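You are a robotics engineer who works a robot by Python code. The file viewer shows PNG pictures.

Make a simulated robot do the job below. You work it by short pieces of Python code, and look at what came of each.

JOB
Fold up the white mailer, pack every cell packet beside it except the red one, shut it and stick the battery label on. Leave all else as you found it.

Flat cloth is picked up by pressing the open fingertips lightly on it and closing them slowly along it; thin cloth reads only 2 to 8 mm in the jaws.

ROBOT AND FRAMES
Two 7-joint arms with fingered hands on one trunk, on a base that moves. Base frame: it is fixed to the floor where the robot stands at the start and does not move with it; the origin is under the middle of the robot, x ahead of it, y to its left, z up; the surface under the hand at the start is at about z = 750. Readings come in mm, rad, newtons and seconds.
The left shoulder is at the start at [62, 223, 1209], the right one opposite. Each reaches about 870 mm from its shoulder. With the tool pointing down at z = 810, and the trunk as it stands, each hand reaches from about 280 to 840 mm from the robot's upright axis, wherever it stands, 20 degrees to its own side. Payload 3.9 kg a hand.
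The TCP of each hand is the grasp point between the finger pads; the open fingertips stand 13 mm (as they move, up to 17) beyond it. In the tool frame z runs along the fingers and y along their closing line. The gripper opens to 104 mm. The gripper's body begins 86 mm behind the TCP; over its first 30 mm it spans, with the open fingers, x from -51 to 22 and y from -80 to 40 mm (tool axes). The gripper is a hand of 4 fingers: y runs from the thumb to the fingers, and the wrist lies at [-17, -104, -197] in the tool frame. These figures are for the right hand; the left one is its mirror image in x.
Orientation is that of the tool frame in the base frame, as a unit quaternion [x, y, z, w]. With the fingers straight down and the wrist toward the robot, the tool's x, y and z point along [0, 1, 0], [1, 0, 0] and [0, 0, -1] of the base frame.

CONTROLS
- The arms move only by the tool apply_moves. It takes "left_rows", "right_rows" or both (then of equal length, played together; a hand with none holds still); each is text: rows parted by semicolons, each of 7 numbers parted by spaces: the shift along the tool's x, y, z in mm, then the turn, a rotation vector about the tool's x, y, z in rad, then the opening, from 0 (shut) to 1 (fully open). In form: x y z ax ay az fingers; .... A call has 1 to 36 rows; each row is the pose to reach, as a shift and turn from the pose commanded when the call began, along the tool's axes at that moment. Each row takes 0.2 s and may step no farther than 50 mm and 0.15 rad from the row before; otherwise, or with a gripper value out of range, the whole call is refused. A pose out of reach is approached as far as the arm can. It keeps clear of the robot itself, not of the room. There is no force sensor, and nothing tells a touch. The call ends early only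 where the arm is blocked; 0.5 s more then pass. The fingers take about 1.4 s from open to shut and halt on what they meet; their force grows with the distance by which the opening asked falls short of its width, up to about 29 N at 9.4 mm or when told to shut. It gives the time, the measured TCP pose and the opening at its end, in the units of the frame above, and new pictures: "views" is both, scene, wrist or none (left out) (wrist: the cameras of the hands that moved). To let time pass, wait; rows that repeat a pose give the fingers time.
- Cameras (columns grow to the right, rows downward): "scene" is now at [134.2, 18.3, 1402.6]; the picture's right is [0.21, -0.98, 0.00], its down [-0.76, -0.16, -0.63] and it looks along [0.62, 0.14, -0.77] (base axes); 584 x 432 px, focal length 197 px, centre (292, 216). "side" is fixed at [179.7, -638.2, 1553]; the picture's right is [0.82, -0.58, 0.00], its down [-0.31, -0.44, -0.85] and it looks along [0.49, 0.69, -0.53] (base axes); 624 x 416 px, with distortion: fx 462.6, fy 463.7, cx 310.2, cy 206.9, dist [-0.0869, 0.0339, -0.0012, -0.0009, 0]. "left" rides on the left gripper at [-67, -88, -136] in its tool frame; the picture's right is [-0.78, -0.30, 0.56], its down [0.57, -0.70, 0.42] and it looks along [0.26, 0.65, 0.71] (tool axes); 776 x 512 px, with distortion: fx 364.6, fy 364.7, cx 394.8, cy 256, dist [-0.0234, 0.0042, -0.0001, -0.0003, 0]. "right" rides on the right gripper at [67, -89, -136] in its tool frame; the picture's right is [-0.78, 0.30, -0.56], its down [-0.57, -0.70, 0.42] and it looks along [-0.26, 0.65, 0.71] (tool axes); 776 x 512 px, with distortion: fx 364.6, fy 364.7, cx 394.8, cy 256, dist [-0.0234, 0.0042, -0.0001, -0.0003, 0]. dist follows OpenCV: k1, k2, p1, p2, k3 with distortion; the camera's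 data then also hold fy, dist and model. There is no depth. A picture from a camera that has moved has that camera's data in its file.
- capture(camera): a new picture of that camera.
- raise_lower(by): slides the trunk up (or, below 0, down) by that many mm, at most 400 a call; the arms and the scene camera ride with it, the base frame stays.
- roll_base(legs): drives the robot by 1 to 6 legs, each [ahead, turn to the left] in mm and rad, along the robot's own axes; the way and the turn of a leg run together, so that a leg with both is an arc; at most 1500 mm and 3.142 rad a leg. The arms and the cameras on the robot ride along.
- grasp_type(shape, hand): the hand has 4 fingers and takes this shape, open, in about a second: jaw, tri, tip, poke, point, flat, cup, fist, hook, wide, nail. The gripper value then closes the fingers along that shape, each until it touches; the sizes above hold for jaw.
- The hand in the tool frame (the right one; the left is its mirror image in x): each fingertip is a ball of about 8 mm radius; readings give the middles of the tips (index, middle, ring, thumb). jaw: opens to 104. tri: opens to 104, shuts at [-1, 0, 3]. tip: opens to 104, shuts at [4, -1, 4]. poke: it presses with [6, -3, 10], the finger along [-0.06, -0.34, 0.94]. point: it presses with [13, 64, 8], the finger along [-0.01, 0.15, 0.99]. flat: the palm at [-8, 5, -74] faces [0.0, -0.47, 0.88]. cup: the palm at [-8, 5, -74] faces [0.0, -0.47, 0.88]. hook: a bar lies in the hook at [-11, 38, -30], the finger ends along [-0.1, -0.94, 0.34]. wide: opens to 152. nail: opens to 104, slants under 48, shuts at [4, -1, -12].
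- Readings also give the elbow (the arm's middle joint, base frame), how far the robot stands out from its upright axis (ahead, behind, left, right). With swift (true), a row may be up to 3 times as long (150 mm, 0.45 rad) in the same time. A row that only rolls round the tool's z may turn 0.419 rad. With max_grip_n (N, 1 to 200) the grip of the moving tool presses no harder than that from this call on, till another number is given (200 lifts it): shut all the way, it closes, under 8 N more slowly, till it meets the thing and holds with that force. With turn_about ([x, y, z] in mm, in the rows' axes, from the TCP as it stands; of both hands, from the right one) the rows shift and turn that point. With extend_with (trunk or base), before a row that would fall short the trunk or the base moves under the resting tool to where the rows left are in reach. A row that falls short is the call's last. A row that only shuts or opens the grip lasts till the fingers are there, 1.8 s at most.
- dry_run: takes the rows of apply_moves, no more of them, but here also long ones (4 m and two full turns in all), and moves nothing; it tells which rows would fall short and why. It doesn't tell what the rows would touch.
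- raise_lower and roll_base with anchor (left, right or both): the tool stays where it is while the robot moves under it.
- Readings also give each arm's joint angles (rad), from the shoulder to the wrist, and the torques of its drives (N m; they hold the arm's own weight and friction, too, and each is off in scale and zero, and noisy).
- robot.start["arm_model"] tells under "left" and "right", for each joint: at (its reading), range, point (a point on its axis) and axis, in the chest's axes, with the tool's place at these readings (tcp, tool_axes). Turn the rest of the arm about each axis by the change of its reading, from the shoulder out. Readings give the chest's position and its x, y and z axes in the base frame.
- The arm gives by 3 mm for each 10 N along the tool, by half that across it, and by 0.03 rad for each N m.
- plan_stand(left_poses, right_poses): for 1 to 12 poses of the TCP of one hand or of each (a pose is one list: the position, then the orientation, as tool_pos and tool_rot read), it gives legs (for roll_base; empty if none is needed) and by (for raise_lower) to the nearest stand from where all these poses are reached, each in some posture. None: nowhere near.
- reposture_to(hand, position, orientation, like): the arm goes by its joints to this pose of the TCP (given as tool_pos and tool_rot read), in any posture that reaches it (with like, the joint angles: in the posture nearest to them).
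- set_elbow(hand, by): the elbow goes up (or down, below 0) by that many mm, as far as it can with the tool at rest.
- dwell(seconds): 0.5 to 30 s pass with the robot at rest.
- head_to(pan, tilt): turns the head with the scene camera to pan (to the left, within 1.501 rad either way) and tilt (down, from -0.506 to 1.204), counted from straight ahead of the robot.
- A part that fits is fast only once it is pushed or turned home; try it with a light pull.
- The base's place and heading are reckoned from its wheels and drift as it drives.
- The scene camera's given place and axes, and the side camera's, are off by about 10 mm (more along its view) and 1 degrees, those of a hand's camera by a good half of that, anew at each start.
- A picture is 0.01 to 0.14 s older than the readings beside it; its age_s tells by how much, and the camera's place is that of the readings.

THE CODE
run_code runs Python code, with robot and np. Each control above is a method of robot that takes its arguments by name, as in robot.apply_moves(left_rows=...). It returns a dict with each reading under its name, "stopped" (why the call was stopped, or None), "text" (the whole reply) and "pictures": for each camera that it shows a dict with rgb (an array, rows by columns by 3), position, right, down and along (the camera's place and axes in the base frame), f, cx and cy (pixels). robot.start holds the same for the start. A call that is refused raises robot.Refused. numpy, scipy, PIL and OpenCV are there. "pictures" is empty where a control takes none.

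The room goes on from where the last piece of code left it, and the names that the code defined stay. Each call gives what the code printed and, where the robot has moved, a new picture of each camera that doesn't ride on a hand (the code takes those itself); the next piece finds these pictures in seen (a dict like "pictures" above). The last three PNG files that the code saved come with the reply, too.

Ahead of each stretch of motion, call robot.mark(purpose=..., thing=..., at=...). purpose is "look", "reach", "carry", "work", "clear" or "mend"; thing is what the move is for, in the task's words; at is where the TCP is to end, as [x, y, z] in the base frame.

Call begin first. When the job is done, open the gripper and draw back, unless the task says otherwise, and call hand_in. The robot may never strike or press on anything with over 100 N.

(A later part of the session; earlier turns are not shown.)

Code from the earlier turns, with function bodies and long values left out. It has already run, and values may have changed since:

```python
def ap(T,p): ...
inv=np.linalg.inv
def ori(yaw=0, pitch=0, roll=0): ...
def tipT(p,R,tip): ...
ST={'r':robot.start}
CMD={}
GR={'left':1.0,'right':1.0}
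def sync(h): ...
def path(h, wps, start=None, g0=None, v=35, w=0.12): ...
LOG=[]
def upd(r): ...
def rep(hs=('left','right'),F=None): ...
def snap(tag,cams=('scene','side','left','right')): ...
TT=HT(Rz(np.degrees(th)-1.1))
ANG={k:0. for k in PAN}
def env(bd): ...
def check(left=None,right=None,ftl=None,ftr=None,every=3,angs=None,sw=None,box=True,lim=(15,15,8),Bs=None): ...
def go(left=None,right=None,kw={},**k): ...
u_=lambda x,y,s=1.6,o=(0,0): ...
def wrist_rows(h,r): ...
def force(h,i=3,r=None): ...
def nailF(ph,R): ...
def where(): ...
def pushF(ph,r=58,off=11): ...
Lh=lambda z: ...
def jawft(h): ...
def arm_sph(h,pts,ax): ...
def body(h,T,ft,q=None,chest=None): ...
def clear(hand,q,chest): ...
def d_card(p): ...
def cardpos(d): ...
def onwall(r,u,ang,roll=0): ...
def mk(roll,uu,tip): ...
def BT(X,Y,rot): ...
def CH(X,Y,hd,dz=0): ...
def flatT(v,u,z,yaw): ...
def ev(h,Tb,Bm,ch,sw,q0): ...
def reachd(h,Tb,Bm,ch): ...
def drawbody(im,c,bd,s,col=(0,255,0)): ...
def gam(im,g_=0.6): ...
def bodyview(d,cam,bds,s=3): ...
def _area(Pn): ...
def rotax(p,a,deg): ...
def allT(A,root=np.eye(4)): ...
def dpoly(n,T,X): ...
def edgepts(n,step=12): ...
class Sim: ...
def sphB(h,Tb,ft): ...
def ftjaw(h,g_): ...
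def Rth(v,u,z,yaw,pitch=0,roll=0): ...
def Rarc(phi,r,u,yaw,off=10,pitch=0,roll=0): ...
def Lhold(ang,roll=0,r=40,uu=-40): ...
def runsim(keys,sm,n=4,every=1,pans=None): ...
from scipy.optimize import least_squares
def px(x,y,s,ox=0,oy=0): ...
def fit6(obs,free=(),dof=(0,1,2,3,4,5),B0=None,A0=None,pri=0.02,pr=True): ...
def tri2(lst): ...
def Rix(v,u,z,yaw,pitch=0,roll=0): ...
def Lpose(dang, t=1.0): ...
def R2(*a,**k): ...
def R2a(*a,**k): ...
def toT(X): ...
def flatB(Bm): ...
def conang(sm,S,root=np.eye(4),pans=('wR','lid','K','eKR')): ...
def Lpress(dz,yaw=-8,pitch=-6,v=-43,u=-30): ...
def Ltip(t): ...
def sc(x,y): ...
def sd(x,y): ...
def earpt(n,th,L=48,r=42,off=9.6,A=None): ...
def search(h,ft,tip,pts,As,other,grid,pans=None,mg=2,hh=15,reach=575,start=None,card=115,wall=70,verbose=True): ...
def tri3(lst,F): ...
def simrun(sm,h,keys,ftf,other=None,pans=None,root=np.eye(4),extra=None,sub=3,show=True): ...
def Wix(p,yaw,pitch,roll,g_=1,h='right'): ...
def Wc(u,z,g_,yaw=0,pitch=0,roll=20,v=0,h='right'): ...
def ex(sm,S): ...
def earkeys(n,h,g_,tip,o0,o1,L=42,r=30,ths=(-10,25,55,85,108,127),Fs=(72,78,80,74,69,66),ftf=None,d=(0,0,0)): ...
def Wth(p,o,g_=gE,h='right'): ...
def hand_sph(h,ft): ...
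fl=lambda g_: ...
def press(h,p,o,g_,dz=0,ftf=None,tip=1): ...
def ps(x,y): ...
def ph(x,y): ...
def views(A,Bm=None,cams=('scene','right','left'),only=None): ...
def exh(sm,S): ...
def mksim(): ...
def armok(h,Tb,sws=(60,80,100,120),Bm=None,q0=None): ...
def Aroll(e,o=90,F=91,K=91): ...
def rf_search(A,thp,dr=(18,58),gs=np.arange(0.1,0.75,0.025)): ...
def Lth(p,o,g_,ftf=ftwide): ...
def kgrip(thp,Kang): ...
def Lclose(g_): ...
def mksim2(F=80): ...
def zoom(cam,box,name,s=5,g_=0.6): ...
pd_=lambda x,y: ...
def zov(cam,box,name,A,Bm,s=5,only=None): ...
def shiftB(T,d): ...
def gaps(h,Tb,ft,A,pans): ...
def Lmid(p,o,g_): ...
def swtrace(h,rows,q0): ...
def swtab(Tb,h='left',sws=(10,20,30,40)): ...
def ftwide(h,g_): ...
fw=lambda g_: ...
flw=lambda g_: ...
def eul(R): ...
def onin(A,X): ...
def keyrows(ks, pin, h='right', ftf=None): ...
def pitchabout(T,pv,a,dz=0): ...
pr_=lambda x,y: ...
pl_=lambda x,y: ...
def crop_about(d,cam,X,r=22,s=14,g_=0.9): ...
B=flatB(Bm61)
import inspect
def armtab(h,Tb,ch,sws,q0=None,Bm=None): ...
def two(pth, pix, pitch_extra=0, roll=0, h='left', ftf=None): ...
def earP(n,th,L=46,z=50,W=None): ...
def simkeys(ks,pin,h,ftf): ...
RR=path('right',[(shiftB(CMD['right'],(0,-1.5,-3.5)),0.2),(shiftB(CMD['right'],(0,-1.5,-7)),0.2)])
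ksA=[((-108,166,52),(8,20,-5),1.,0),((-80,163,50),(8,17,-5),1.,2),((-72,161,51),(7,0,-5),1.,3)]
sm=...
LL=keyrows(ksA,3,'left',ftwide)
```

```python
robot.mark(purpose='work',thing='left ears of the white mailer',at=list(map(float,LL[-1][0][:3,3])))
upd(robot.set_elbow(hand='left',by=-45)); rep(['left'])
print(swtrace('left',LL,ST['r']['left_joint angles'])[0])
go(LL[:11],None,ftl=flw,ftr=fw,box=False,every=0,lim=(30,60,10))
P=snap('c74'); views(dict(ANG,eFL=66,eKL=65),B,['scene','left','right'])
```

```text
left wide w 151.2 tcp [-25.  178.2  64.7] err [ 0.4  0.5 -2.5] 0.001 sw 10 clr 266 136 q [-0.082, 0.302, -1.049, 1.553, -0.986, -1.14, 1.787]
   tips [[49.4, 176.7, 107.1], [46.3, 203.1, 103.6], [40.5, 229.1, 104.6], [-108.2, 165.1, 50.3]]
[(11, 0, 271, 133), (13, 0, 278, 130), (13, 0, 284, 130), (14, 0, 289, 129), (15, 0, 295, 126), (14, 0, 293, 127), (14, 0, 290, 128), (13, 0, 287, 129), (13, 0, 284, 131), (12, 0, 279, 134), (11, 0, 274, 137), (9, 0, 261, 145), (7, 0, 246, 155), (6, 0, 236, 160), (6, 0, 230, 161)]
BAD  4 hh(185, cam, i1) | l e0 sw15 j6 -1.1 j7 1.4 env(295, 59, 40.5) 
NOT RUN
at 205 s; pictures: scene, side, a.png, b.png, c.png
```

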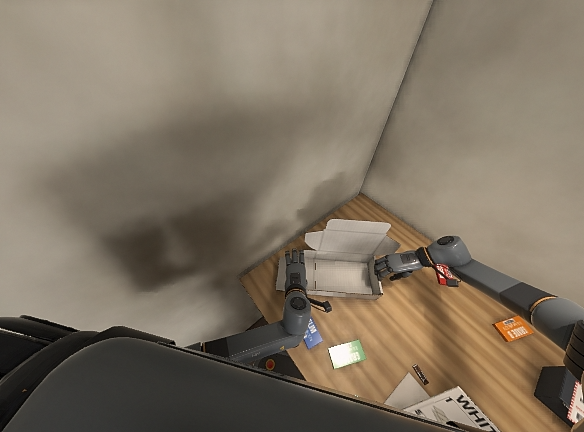

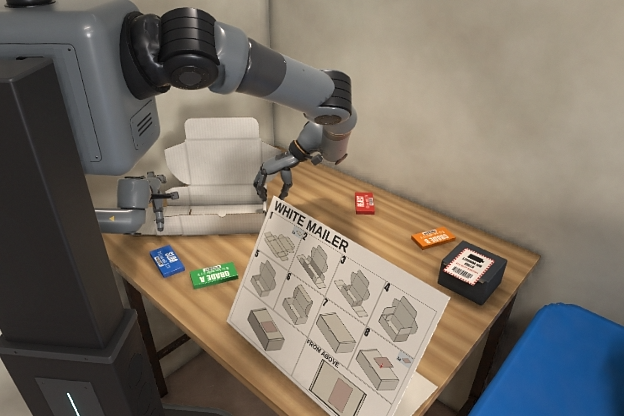

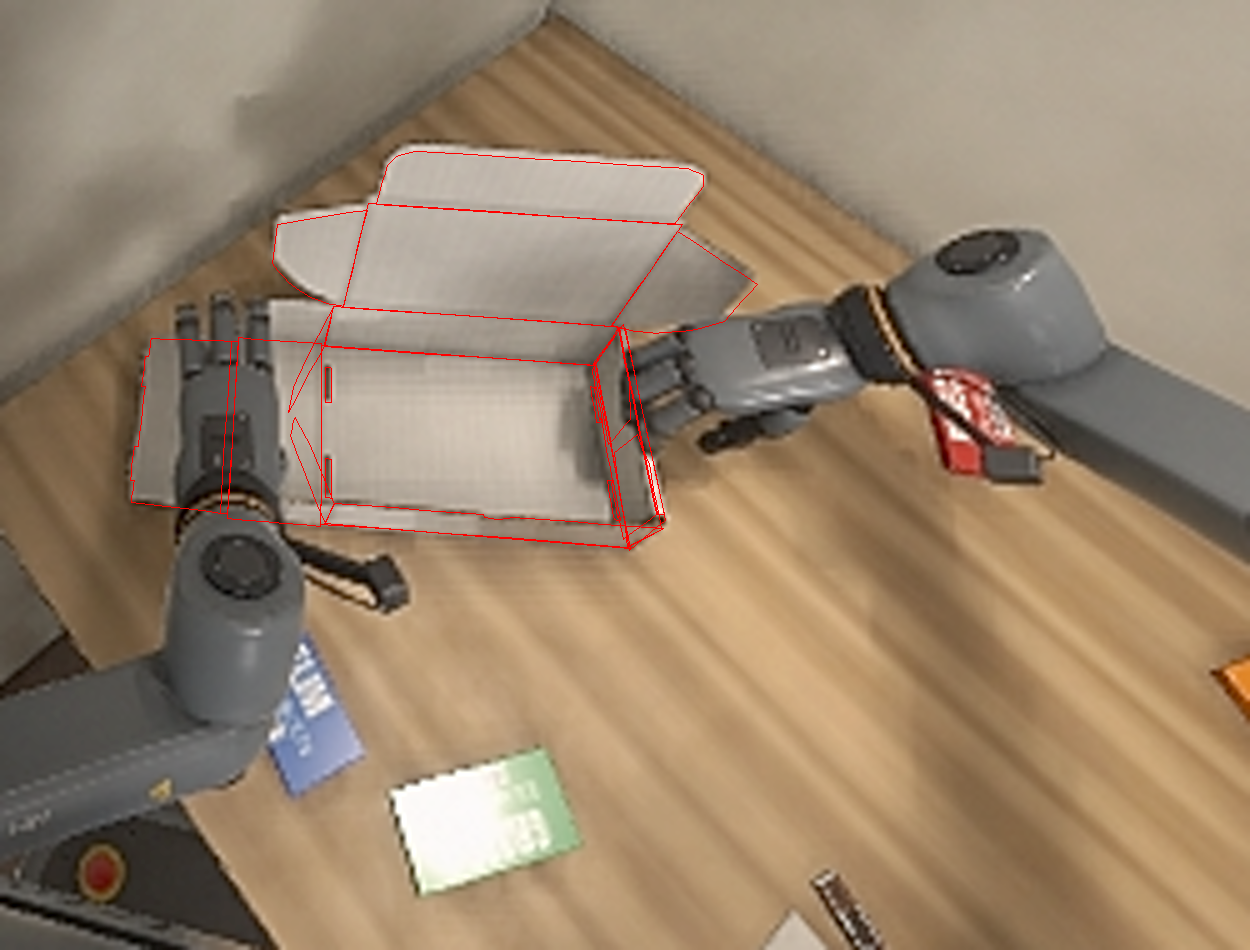

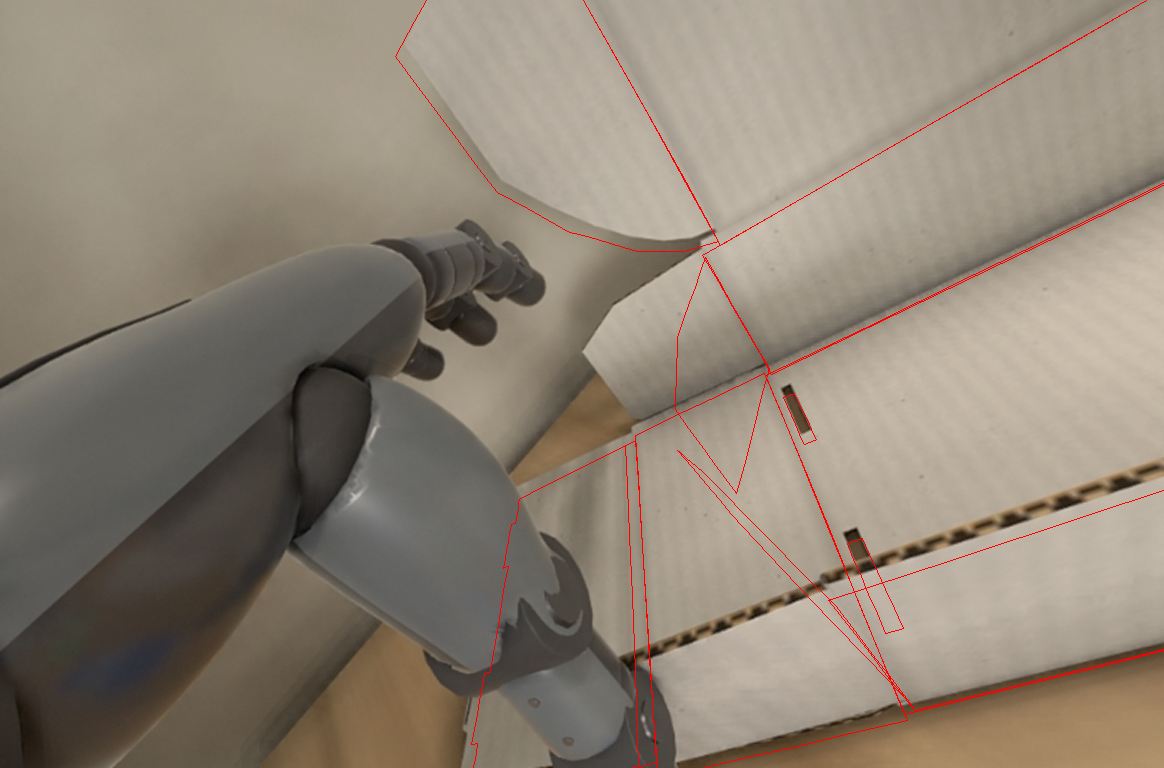

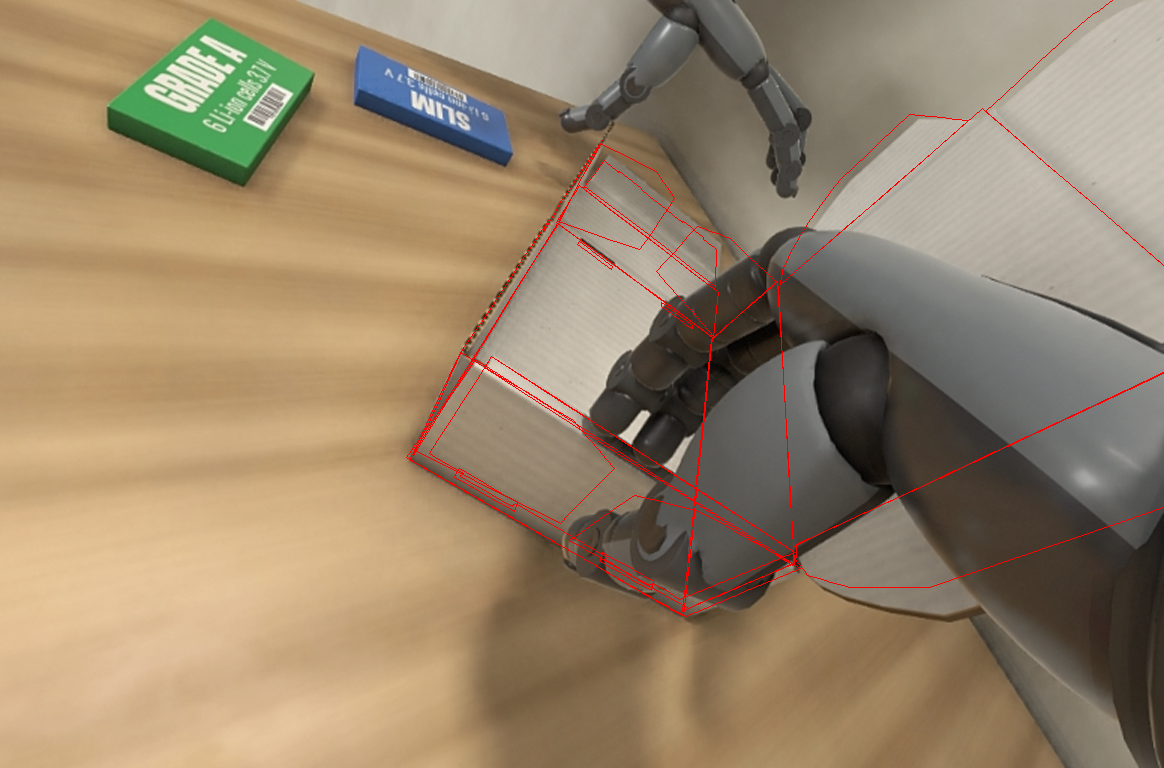

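```python
go(LL,None,ftl=flw,ftr=fw,box=False,every=0,lim=(30,45,10))
P=snap('c75'); views(dict(ANG,eFL=131,eKL=128),B,['scene','left','right'])
```

```text
DRY 15 ['every row is in reach']
left wide w 119.4 tcp [ 0.7 99.6 55.9] err [ 3.6 -0.9 -0.1] 0.004 sw 17 clr 238 123 q [0.211, 0.136, -1.079, 1.431, -0.393, -1.304, 1.628]
   tips [[67.4, 101.0, 59.2], [65.8, 124.8, 57.6], [60.6, 149.7, 57.0], [-56.6, 89.1, 55.4]]
at 208 s; pictures: scene, side, a.png, b.png, c.png
```

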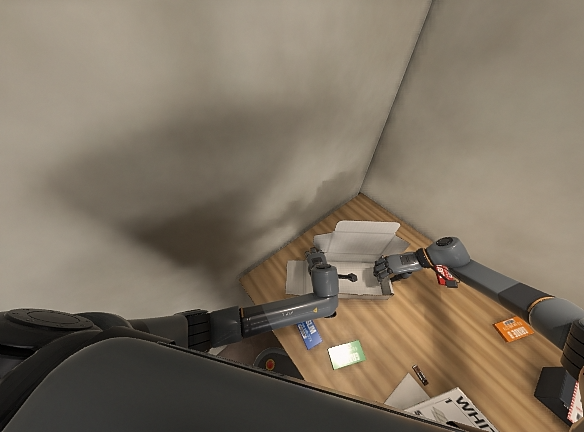

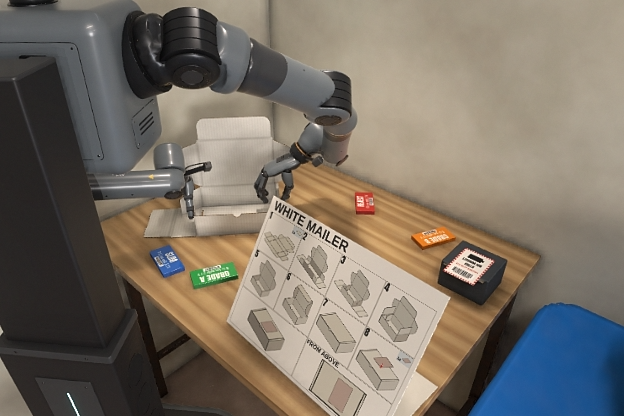

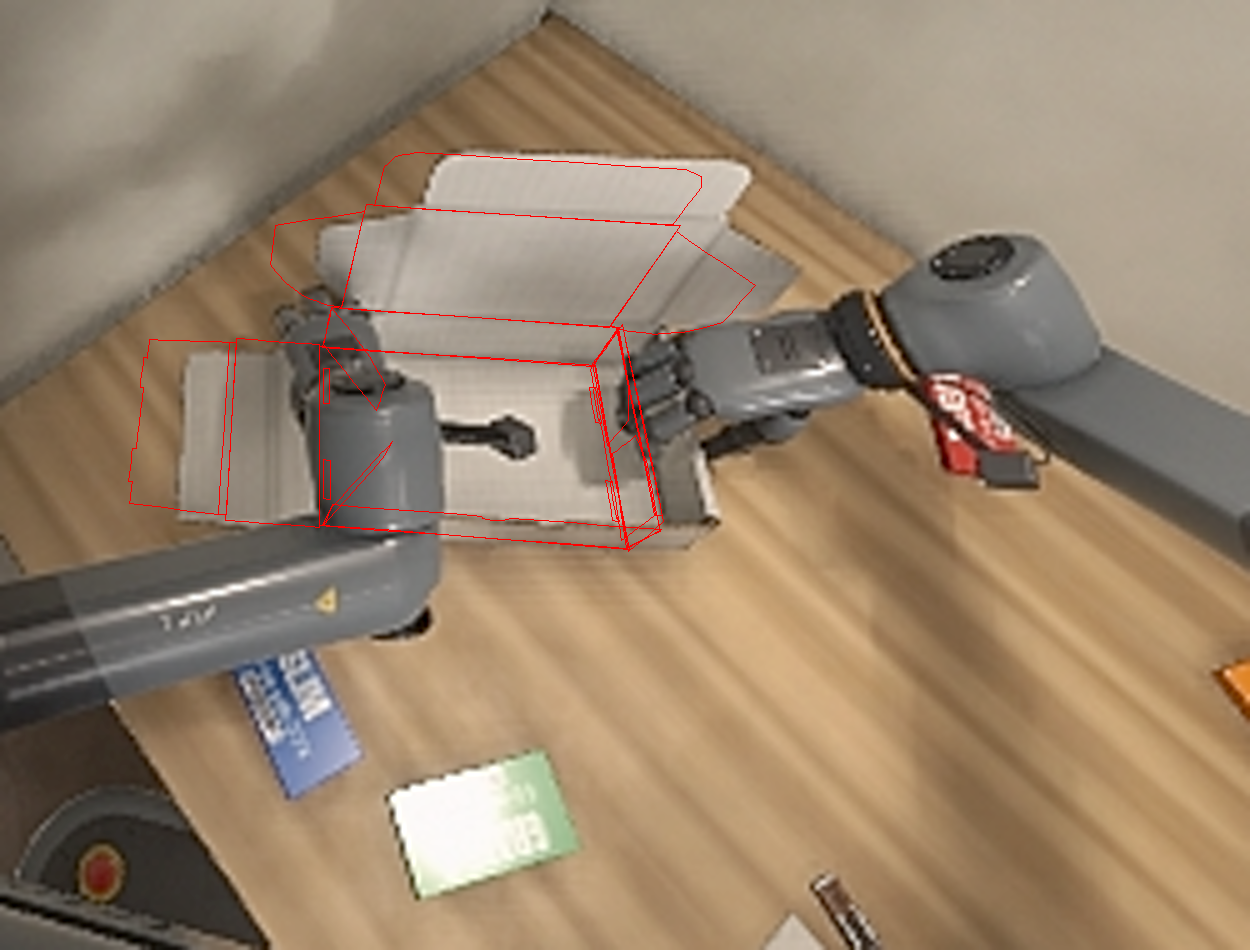

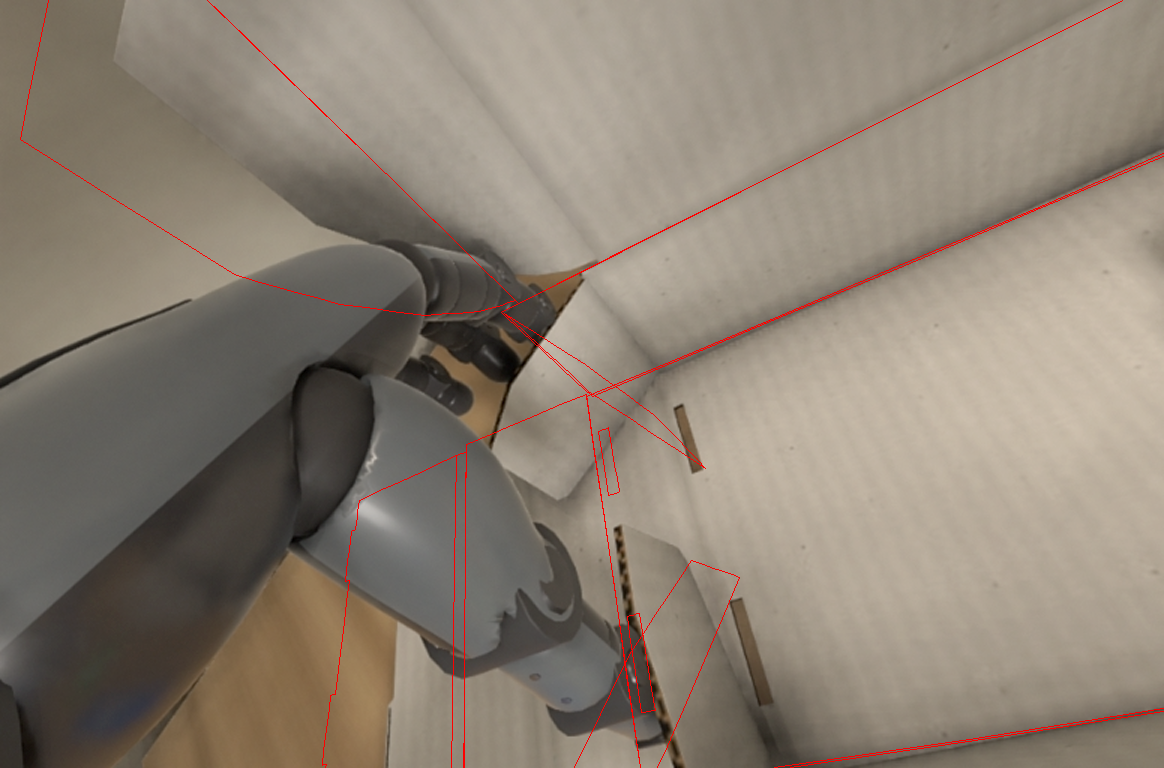

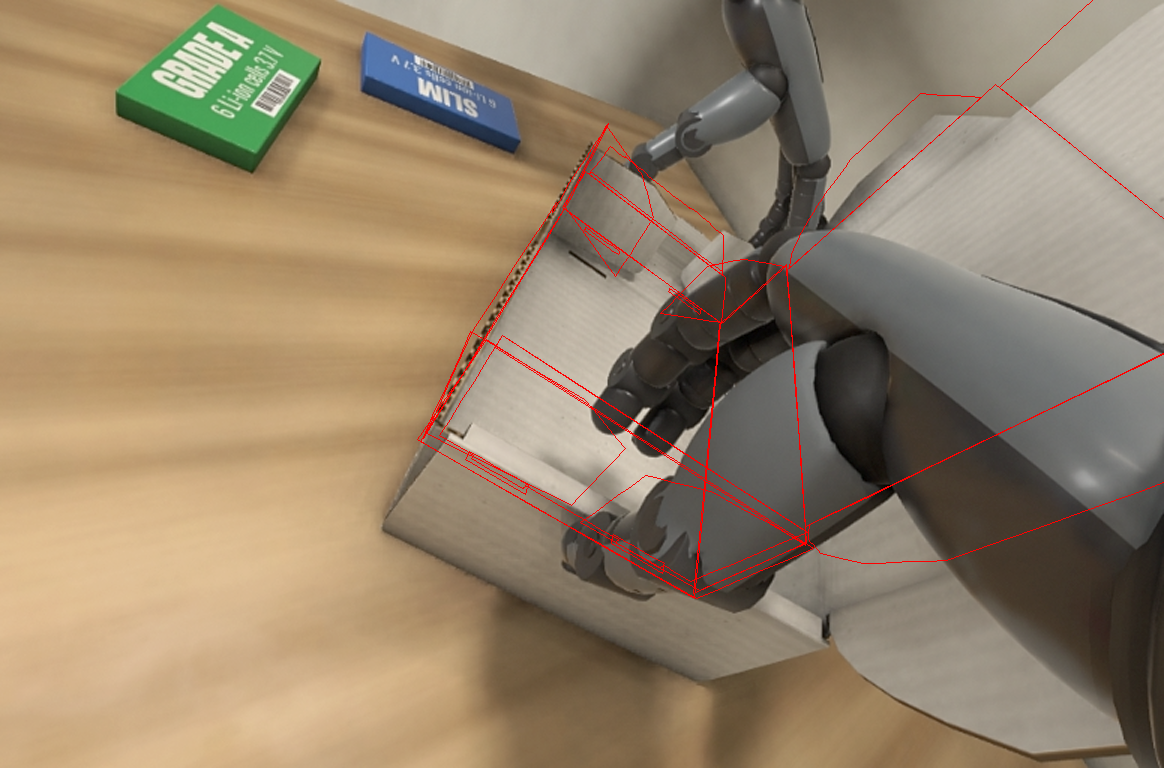

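```python
print(ST['r']['text'][:1500])
P=snap('c76'); print(P['left'].keys())
zoom('left',(250,120,620,512),'a.png',3,0.8)
zoom('right',(220,60,620,480),'b.png',3,0.8)
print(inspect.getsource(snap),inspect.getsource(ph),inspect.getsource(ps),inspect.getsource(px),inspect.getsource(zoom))
```

```text
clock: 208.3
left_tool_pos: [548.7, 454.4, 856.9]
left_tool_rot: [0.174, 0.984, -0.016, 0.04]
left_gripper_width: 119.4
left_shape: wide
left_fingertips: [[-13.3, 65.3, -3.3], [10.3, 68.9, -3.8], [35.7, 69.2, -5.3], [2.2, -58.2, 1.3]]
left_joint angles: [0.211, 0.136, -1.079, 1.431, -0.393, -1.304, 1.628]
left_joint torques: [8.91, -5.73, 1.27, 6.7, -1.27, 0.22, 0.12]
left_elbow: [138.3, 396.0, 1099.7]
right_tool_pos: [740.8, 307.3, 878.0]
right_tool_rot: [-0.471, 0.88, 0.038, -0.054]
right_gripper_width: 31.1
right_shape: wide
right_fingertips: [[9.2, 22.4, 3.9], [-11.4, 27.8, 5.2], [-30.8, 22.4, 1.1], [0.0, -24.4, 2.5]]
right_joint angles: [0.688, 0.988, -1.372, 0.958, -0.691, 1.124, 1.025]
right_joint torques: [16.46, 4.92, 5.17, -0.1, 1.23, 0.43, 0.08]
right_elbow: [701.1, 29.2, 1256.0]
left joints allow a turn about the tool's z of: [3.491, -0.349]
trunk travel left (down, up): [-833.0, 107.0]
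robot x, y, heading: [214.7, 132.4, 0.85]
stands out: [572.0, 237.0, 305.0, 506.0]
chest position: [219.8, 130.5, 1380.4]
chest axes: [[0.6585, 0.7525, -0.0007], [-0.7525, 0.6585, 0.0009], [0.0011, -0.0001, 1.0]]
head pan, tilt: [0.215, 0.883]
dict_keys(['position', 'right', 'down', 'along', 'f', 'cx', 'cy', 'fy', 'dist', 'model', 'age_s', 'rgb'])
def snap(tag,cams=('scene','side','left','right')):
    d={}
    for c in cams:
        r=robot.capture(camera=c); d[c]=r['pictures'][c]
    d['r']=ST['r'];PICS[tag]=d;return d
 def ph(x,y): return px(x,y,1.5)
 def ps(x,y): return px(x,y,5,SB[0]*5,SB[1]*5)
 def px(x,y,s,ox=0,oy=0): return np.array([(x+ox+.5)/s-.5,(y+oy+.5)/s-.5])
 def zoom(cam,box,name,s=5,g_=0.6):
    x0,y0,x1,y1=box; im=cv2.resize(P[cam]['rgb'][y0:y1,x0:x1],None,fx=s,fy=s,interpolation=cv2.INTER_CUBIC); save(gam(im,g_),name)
at 208 s; pictures: a.png, b.png
```

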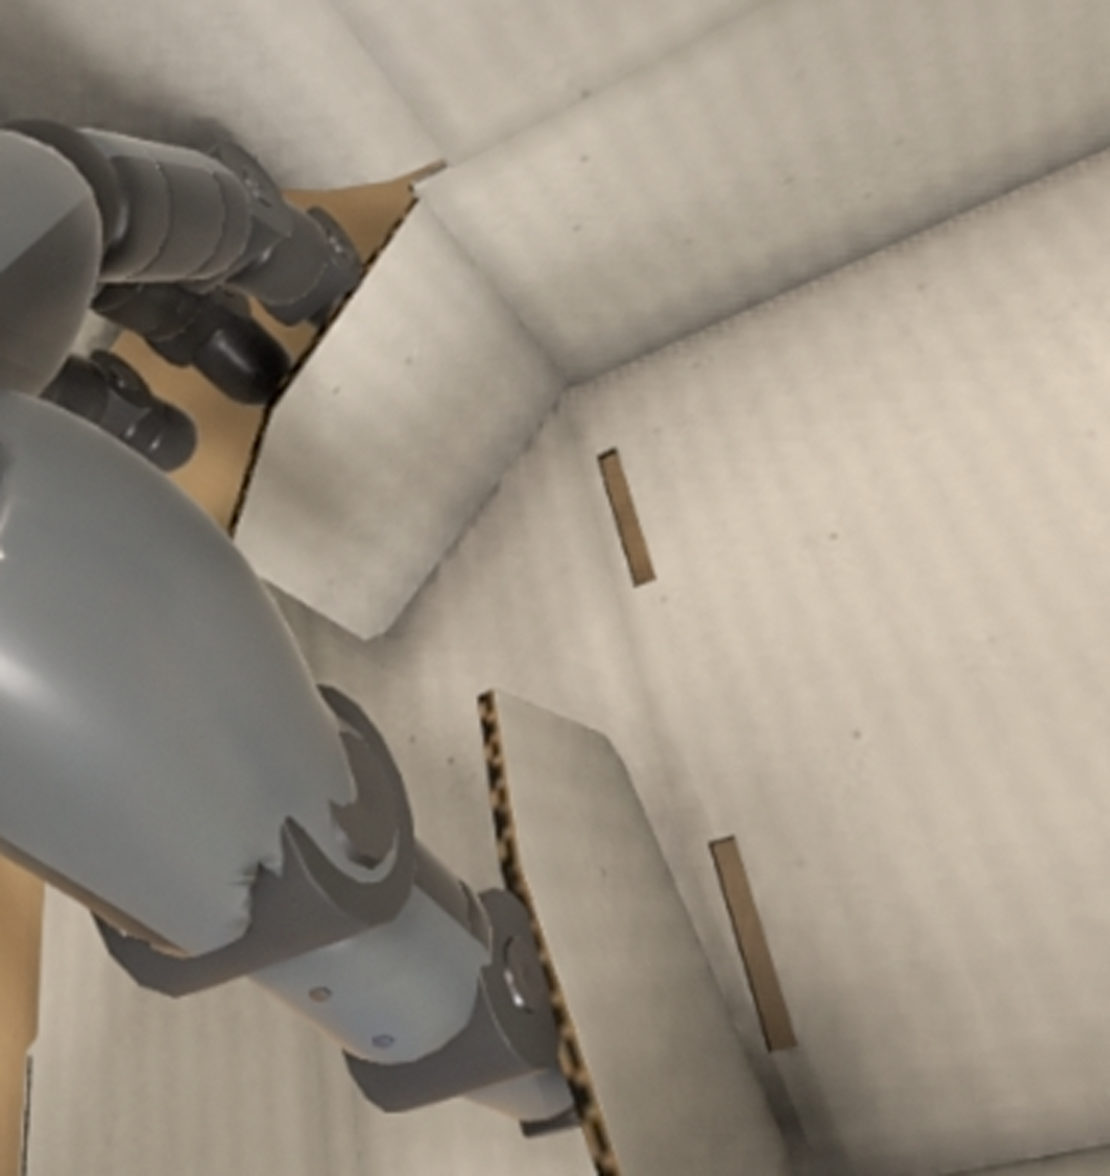

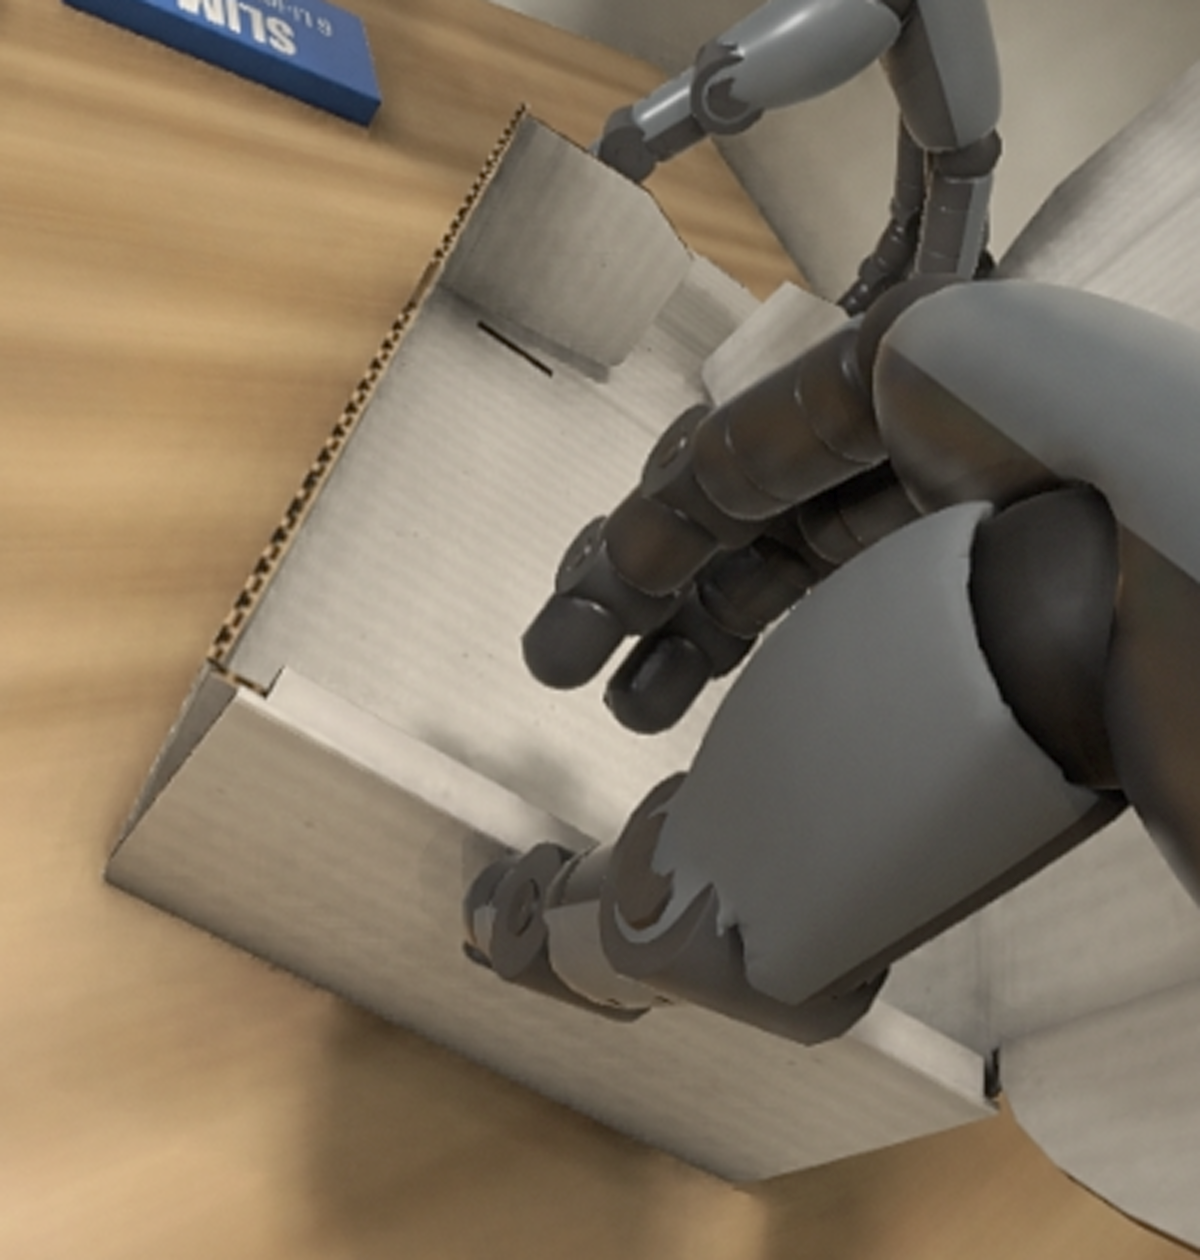

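```python
pl_=lambda x,y:px(x,y,3,750,360); pr_=lambda x,y:px(x,y,3,660,180)
obsL=[(P,'left','floor',(55,112),pl_(608,453)),(P,'left','floor',(24,112),pl_(645,583)),(P,'left','floor',(-24,112),pl_(722,840)),(P,'left','floor',(-55,112),pl_(783,1048)),
 (P,'left','eKL',(79,186),pl_(368,640)),(P,'left','eFL',(-129,186),pl_(487,692)),(P,'left','eFL',(-79,186),pl_(606,735)),(P,'left','K',(146,116),pl_(415,190))]
obsR=[(P,'right','oR',(-77,-118),pr_(106,877)),(P,'right','oR',(77,-118),pr_(760,1180)),(P,'right','oR',(-77,-190),pr_(243,690)),(P,'right','oR',(77,-190),pr_(997,1105)),
 (P,'right','F',(-146,116),pr_(526,104)),(P,'right','F',(-146,-116),pr_(213,660)),(P,'right','eFL',(-129,186),pr_(692,255)),(P,'right','eFL',(-79,186),pr_(622,365))]
obsS=[(P,'scene','iL',(70,266),ps(188,352)),(P,'scene','iL',(-70,266),ps(180,517)),(P,'scene','floor',(-75.5,-118),ps(688,548))]
A_=dict(ANG,eFL=80,eKL=50)
BmL,AL=fit6(obsL,free=('eFL','eKL','K'),dof=(0,1,5),A0=A_)
BmR,AR=fit6(obsR,free=('eFL','F','oR'),dof=(0,1,5),A0=A_)
Bm76,A76=fit6(obsL+obsR+obsS,free=('eFL','eKL','K','F','oR'),dof=(0,1,2,3,4,5),A0=A_)
Bm76,A76=fit6(obsL+obsR+obsS,free=('eFL','eKL','K','F','oR'),dof=(0,1,5),A0=A_)
print(inv(TT)@Bm76); rep(F=Bm76)
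views(A76,Bm76,['scene','left','right'])
```

```text
pose [  0.2 -37.3   0.    0.    0.    1.7] {'eFL': 83.3, 'eKL': 37.2, 'K': 89.0} res [ 0.1  0.4  0.6  0.7 -0.6 -1.1 -1.  -2.   1.  -1.1  0.5  1.3  1.1  2.1 -0.9  0.1]
pose [  2.8 -37.7   0.    0.    0.    1.8] {'eFL': 82.3, 'F': 83.6, 'oR': 89.6} res [ 0.7 -1.3 -6.4 -0.6  1.8  0.5  2.4  0.1 -0.4  0.2 -0.6  1.3  1.1 -0.4 -1.   0.3]
pose [  1.3 -37.9   1.2  -0.   -0.1   2.2] {'eFL': 83.0, 'eKL': 37.0, 'K': 90.0, 'F': 84.4, 'oR': 89.2} res [-0.5 -0.5  0.4 -0.3  0.2 -1.9  0.6 -2.7  0.8 -0.9  0.2  0.1  1.1  1.8 -2.   0.4 -0.4 -1.6 -5.9 -2.   0.1  0.4  3.5 -0.7 -1.2 -1.6  0.1  1.3 -0.  -1.  -2.6 -0.5  0.  -0.1 -0.1  0.3 -1.4 -0.7]
pose [  1.6 -37.4   0.    0.    0.    2.2] {'eFL': 83.1, 'eKL': 37.1, 'K': 89.2, 'F': 84.1, 'oR': 89.3} res [-0.5  0.1  0.3  0.1 -0.2 -2.1 -0.  -3.4  0.8 -0.9  0.3  0.6  0.9  1.6 -1.8  0.3 -0.1 -1.3 -6.8 -2.1  0.6  1.1  1.9 -1.  -1.7 -0.7 -0.3  1.9 -0.4 -0.4 -2.7  0.  -0.  -0.1 -0.2  0.3 -1.6 -0.7]
[[  0.7  -0.7   0.  726.2]
 [  0.7   0.7   0.  244.8]
 [  0.    0.    1.  801. ]
 [  0.    0.    0.    1. ]]
left wide w 119.4 tcp [  4.3 136.9  55.9] err [ 3.6 -1.  -0.1] 0.004 sw 17 clr 238 123 q [0.211, 0.136, -1.079, 1.431, -0.393, -1.304, 1.628]
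   tips [[71.0, 135.8, 59.2], [70.3, 159.6, 57.6], [66.0, 184.7, 57.0], [-53.3, 128.6, 55.4]]
right wide w 31.1 tcp [ -25.5 -103.2   77. ] err [-0.  -1.5  0.5] 0.005 sw 99 clr 149 402 q [0.688, 0.988, -1.372, 0.958, -0.691, 1.124, 1.025]
   tips [[-33.5, -80.0, 76.3], [-12.7, -75.6, 74.4], [6.6, -82.5, 76.7], [-27.1, -127.1, 71.7]]
at 208 s; pictures: a.png, b.png, c.png
```

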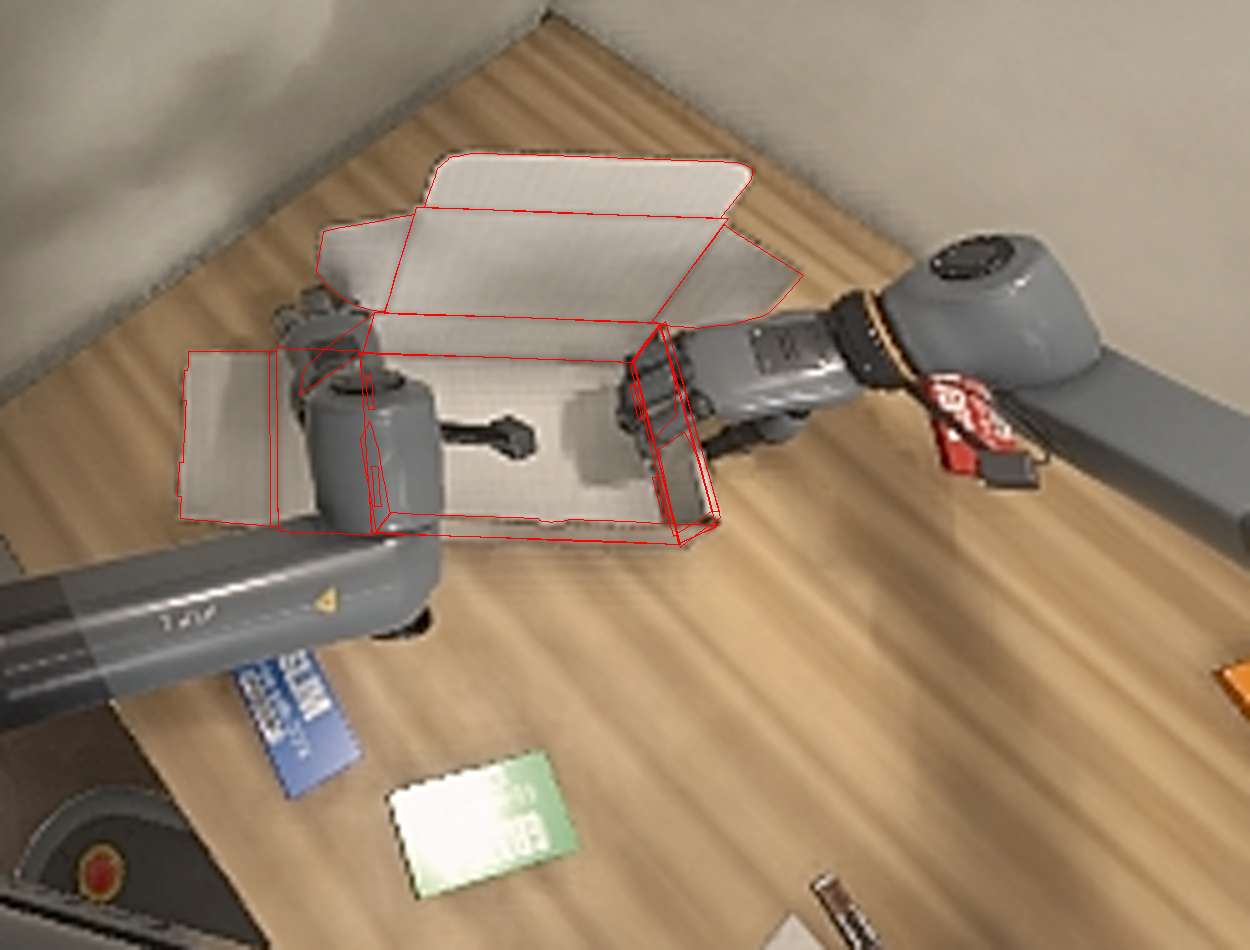

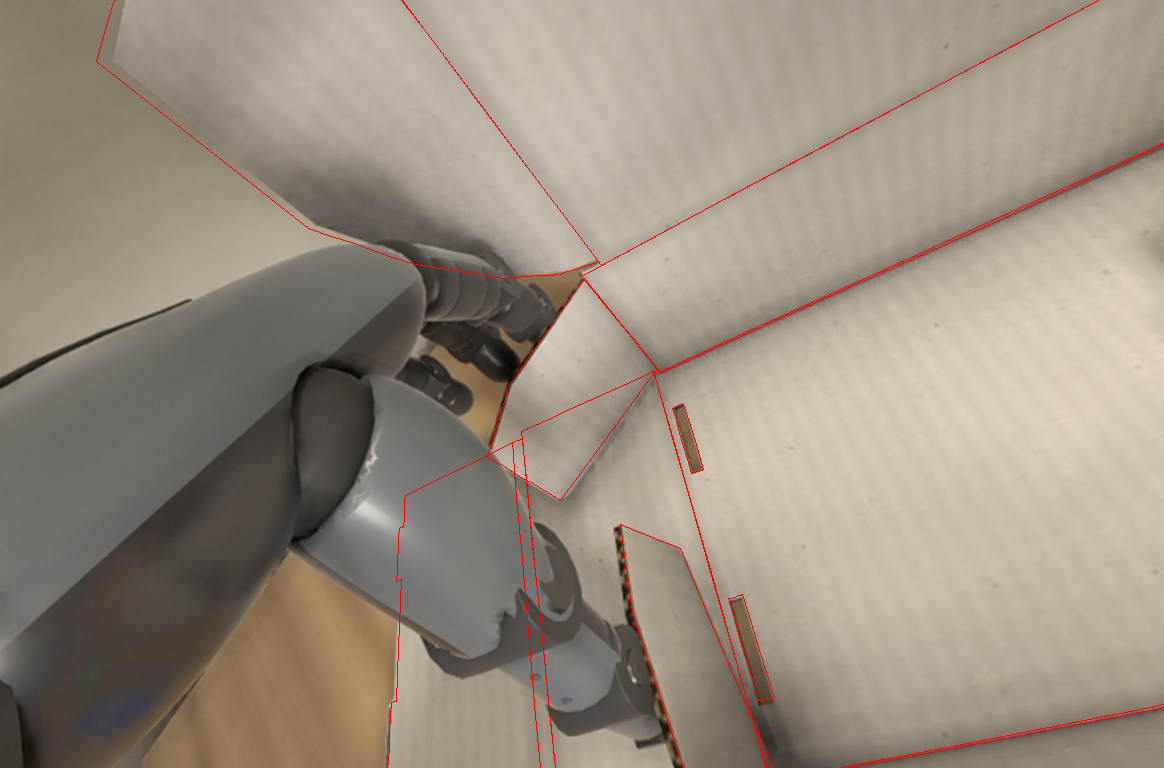

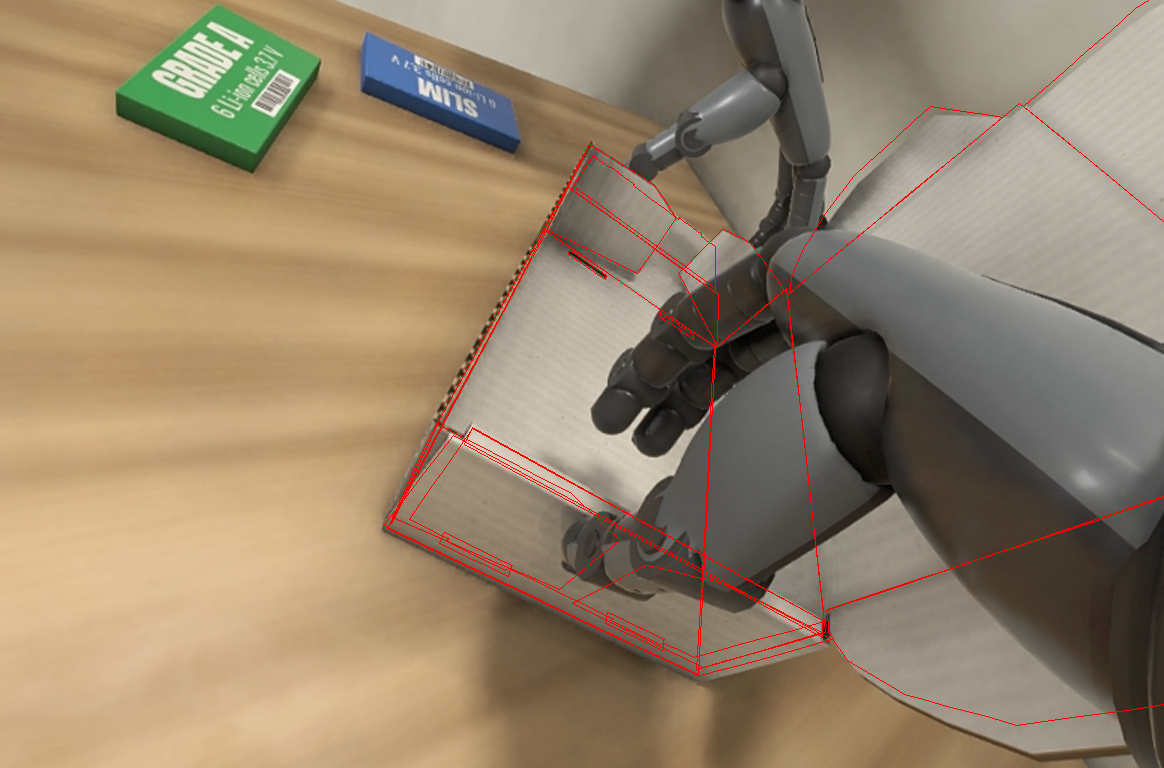

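```python
Bold=B.copy(); B=flatB(Bm76); ANG.update(K=89,F=84,eFL=83,eKL=37)
TLc=inv(B)@CMD['left']; TRc=inv(B)@CMD['right']; print(eul(TLc[:3,:3]),eul(TRc[:3,:3]), ap(TLc,ftwide('left',.72)).round(1).tolist())
for i,r in enumerate(LOG[53:63]): print(r['clock'],r['left_shape'],r['left_gripper_width'],r['left_fingertips'],'| R',r['right_gripper_width'])
p0=ap(TLc,ftwide('left',.72))[0]; o0=eul(TLc[:3,:3])
ks1=[(tuple(p0),o0,.72,0),((62,153,54),(-10,0,-5),.72,2),((47,153,52),(-24,0,-5),.62,2),((33,144,52),(-28,0,-5),.50,2),((25,134,52),(-28,0,-5),.45,1)]
ks2=[ks1[-1],((26,132,52),(-10,0,-5),.45,3),((41,131,52),(2,0,-5),.45,2),((41,114,52),(4,0,-5),.45,2),((41,101,52),(5,0,-5),.45,2)]
sm=Sim(ANG,{'eFL':38,'eKL':14,'wL':4},['eFL','eKL','wL'])
PN=['eFL','eKL','wL','lid','tuck','F','K','oL']
r1=simrun(sm,'left',simkeys(ks1,0,'left',ftwide),ftwide,pans=PN)
r2=simrun(sm,'left',simkeys(ks2,0,'left',ftwide),ftwide,pans=PN)
check(r1+r2,None,ftl=flw,ftr=fw,box=False,every=2,lim=(30,45,10))
```

```text
(np.float64(10.3), np.float64(-0.9), np.float64(-5.0)) (np.float64(86.9), np.float64(6.7), np.float64(3.7)) [[63.7, 136.5, 52.9], [60.8, 159.6, 50.8], [56.3, 183.6, 52.7], [-62.3, 126.7, 55.8]]
146.9 jaw 35.5 [[-9.4, 24.9, 3.9], [11.3, 24.6, 4.1], [31.9, 24.2, -0.1], [-0.6, -26.8, 2.8]] | R 69.0
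149.8 jaw 34.3 [[-9.4, 24.9, 3.9], [11.3, 24.6, 4.1], [31.9, 24.2, -0.1], [-0.6, -26.8, 2.8]] | R 71.1
153.3 jaw 5.9 [[-7.8, 9.8, 2.9], [10.8, 8.7, 2.3], [30.0, 7.9, 0.9], [-1.9, -2.4, -0.7]] | R 73.8
155.4 jaw 5.8 [[-7.8, 9.8, 2.9], [10.8, 8.7, 2.3], [30.0, 7.9, 0.9], [-1.9, -2.4, -0.7]] | R 77.1
159.1 jaw 62.4 [[-10.3, 39.0, 4.8], [10.9, 39.3, 3.4], [32.9, 39.4, 1.1], [-0.2, -41.3, 2.7]] | R 75.6
161.8 jaw 63.2 [[-10.4, 40.0, 4.2], [10.6, 39.8, 4.0], [32.9, 39.4, 1.1], [-0.2, -41.3, 2.7]] | R 93.7
164.0 jaw 17.9 [[-7.5, 10.3, 1.4], [11.0, 13.3, 1.5], [30.9, 15.8, 0.1], [0.5, -14.4, 2.9]] | R 83.0
166.9 jaw 58.5 [[-11.6, 45.9, 2.5], [11.2, 37.2, 1.4], [32.1, 34.9, 0.9], [0.2, -35.8, 2.9]] | R 62.0
168.0 jaw 55.4 [[-9.5, 34.0, 4.4], [10.4, 35.7, 3.1], [32.3, 35.0, 0.3], [0.2, -35.8, 2.9]] | R 57.1
171.3 jaw 51.5 [[-9.5, 34.0, 4.4], [11.0, 34.9, 3.9], [31.7, 34.2, 1.6], [0.4, -34.7, 3.1]] | R 62.3
1 g0.72 ix [ 64. 145.  53.] th [-62. 157.  55.] low43 eFL=44 eKL=41 wL=4 | eFL<36@(-147,166,-9) 0.1N; eKL<6@(144,148,-10) 0.4N 
2 g0.72 ix [ 62. 153.  54.] th [-60. 187.  55.] low44 eFL=38 eKL=35 wL=4 | eKL<7@(139,156,-10) 0.3N 
3 g0.67 ix [ 55. 152.  53.] th [-55. 198.  53.] low43 eFL=38 eKL=43 wL=4 | eKL<9@(126,157,-9) 0.3N 
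4 g0.62 ix [ 47. 153.  52.] th [-49. 209.  53.] low42 eFL=38 eKL=49 wL=4 | eKL<9@(125,162,-9) 0.4N 
5 g0.56 ix [ 40. 148.  52.] th [-47. 203.  53.] low42 eFL=38 eKL=59 wL=4 | eKL<9@(125,164,-9) 0.4N 
6 g0.50 ix [ 33. 144.  52.] th [-44. 197.  53.] low42 eFL=38 eKL=67 wL=4 | eKL<6@(142,162,-10) 0.5N 
7 g0.45 ix [ 25. 134.  52.] th [-45. 183.  53.] low42 eFL=38 eKL=82 wL=4 | eKL<6@(141,163,-10) 0.5N 
1 g0.45 ix [ 26. 133.  52.] th [-49. 175.  53.] low42 eFL=38 eKL=82 wL=4 | eKL<6@(141,162,-10) 0.5N 
2 g0.45 ix [ 26. 132.  52.] th [-53. 166.  53.] low42 eFL=41 eKL=82 wL=4 | eFL<37@(-137,173,-11) 0.0N; eKL<6@(141,162,-10) 0.5N 
3 g0.45 ix [ 26. 132.  52.] th [-56. 157.  53.] low42 eFL=45 eKL=82 wL=4 | eFL<36@(-146,165,-10) 0.1N; eKL<6@(141,162,-10) 0.5N 
4 g0.45 ix [ 34. 131.  52.] th [-50. 148.  53.] low42 eFL=58 eKL=81 wL=4 | eFL<36@(-145,161,-11) 0.2N; eKL<9@(125,160,-9) 0.5N 
5 g0.45 ix [ 41. 131.  52.] th [-44. 138.  53.] low42 eFL=73 eKL=80 wL=4 | eFL<36@(-144,160,-11) 0.4N; eKL<9@(125,153,-9) 0.6N 
6 g0.45 ix [ 41. 122.  52.] th [-45. 128.  53.] low42 eFL=86 eKL=93 wL=4 | eFL<36@(-144,155,-11) 0.6N; eKL<9@(125,150,-9) 0.8N 
7 g0.45 ix [ 41. 114.  52.] th [-45. 118.  53.] low42 eFL=101 eKL=109 wL=4 | eFL<37@(-137,152,-11) 0.8N; eKL<6@(142,143,-10) 1.1N 
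8 g0.45 ix [ 41. 107.  52.] th [-45. 111.  53.] low42 eFL=112 eKL=121 wL=4 | eFL<39@(-123,150,-10) 0.9N; eKL<6@(142,144,-10) 1.1N 
9 g0.45 ix [ 41. 101.  52.] th [-45. 104.  53.] low42 eFL=122 eKL=131 wL=4 | eFL<39@(-123,152,-10) 0.9N; eKL<6@(142,146,-10) 1.1N 
 1 hh(195, cam, i0) | l e0 sw30 j6 -1.1 j7 1.4 env(289, 67, 43.9) 
BAD  3 hh(200, i1, r1) | l e0 sw40 j6 -0.9 j7 1.2 env(307, 34, 42.0) 
BAD  5 hh(186, i1, r1) | l e0 sw41 j6 -0.9 j7 1.1 env(302, 30, 42.1) 
 7 hh(175, i1, r1) | l e0 sw35 j6 -1.0 j7 1.2 env(278, 53, 42.1) 
 9 hh(176, i1, r1) | l e0 sw26 j6 -1.1 j7 1.4 env(259, 85, 42.1) 
11 hh(142, cam, i0) | l e0 sw20 j6 -1.2 j7 1.5 env(249, 111, 42.1) 
13 hh(123, cam, palm) | l e0 sw18 j6 -1.2 j7 1.6 env(232, 123, 42.1) 
15 hh(109, cam, palm) | l e0 sw16 j6 -1.3 j7 1.6 env(221, 131, 42.1)
at 208 s; pictures: none, as the robot has not moved
```

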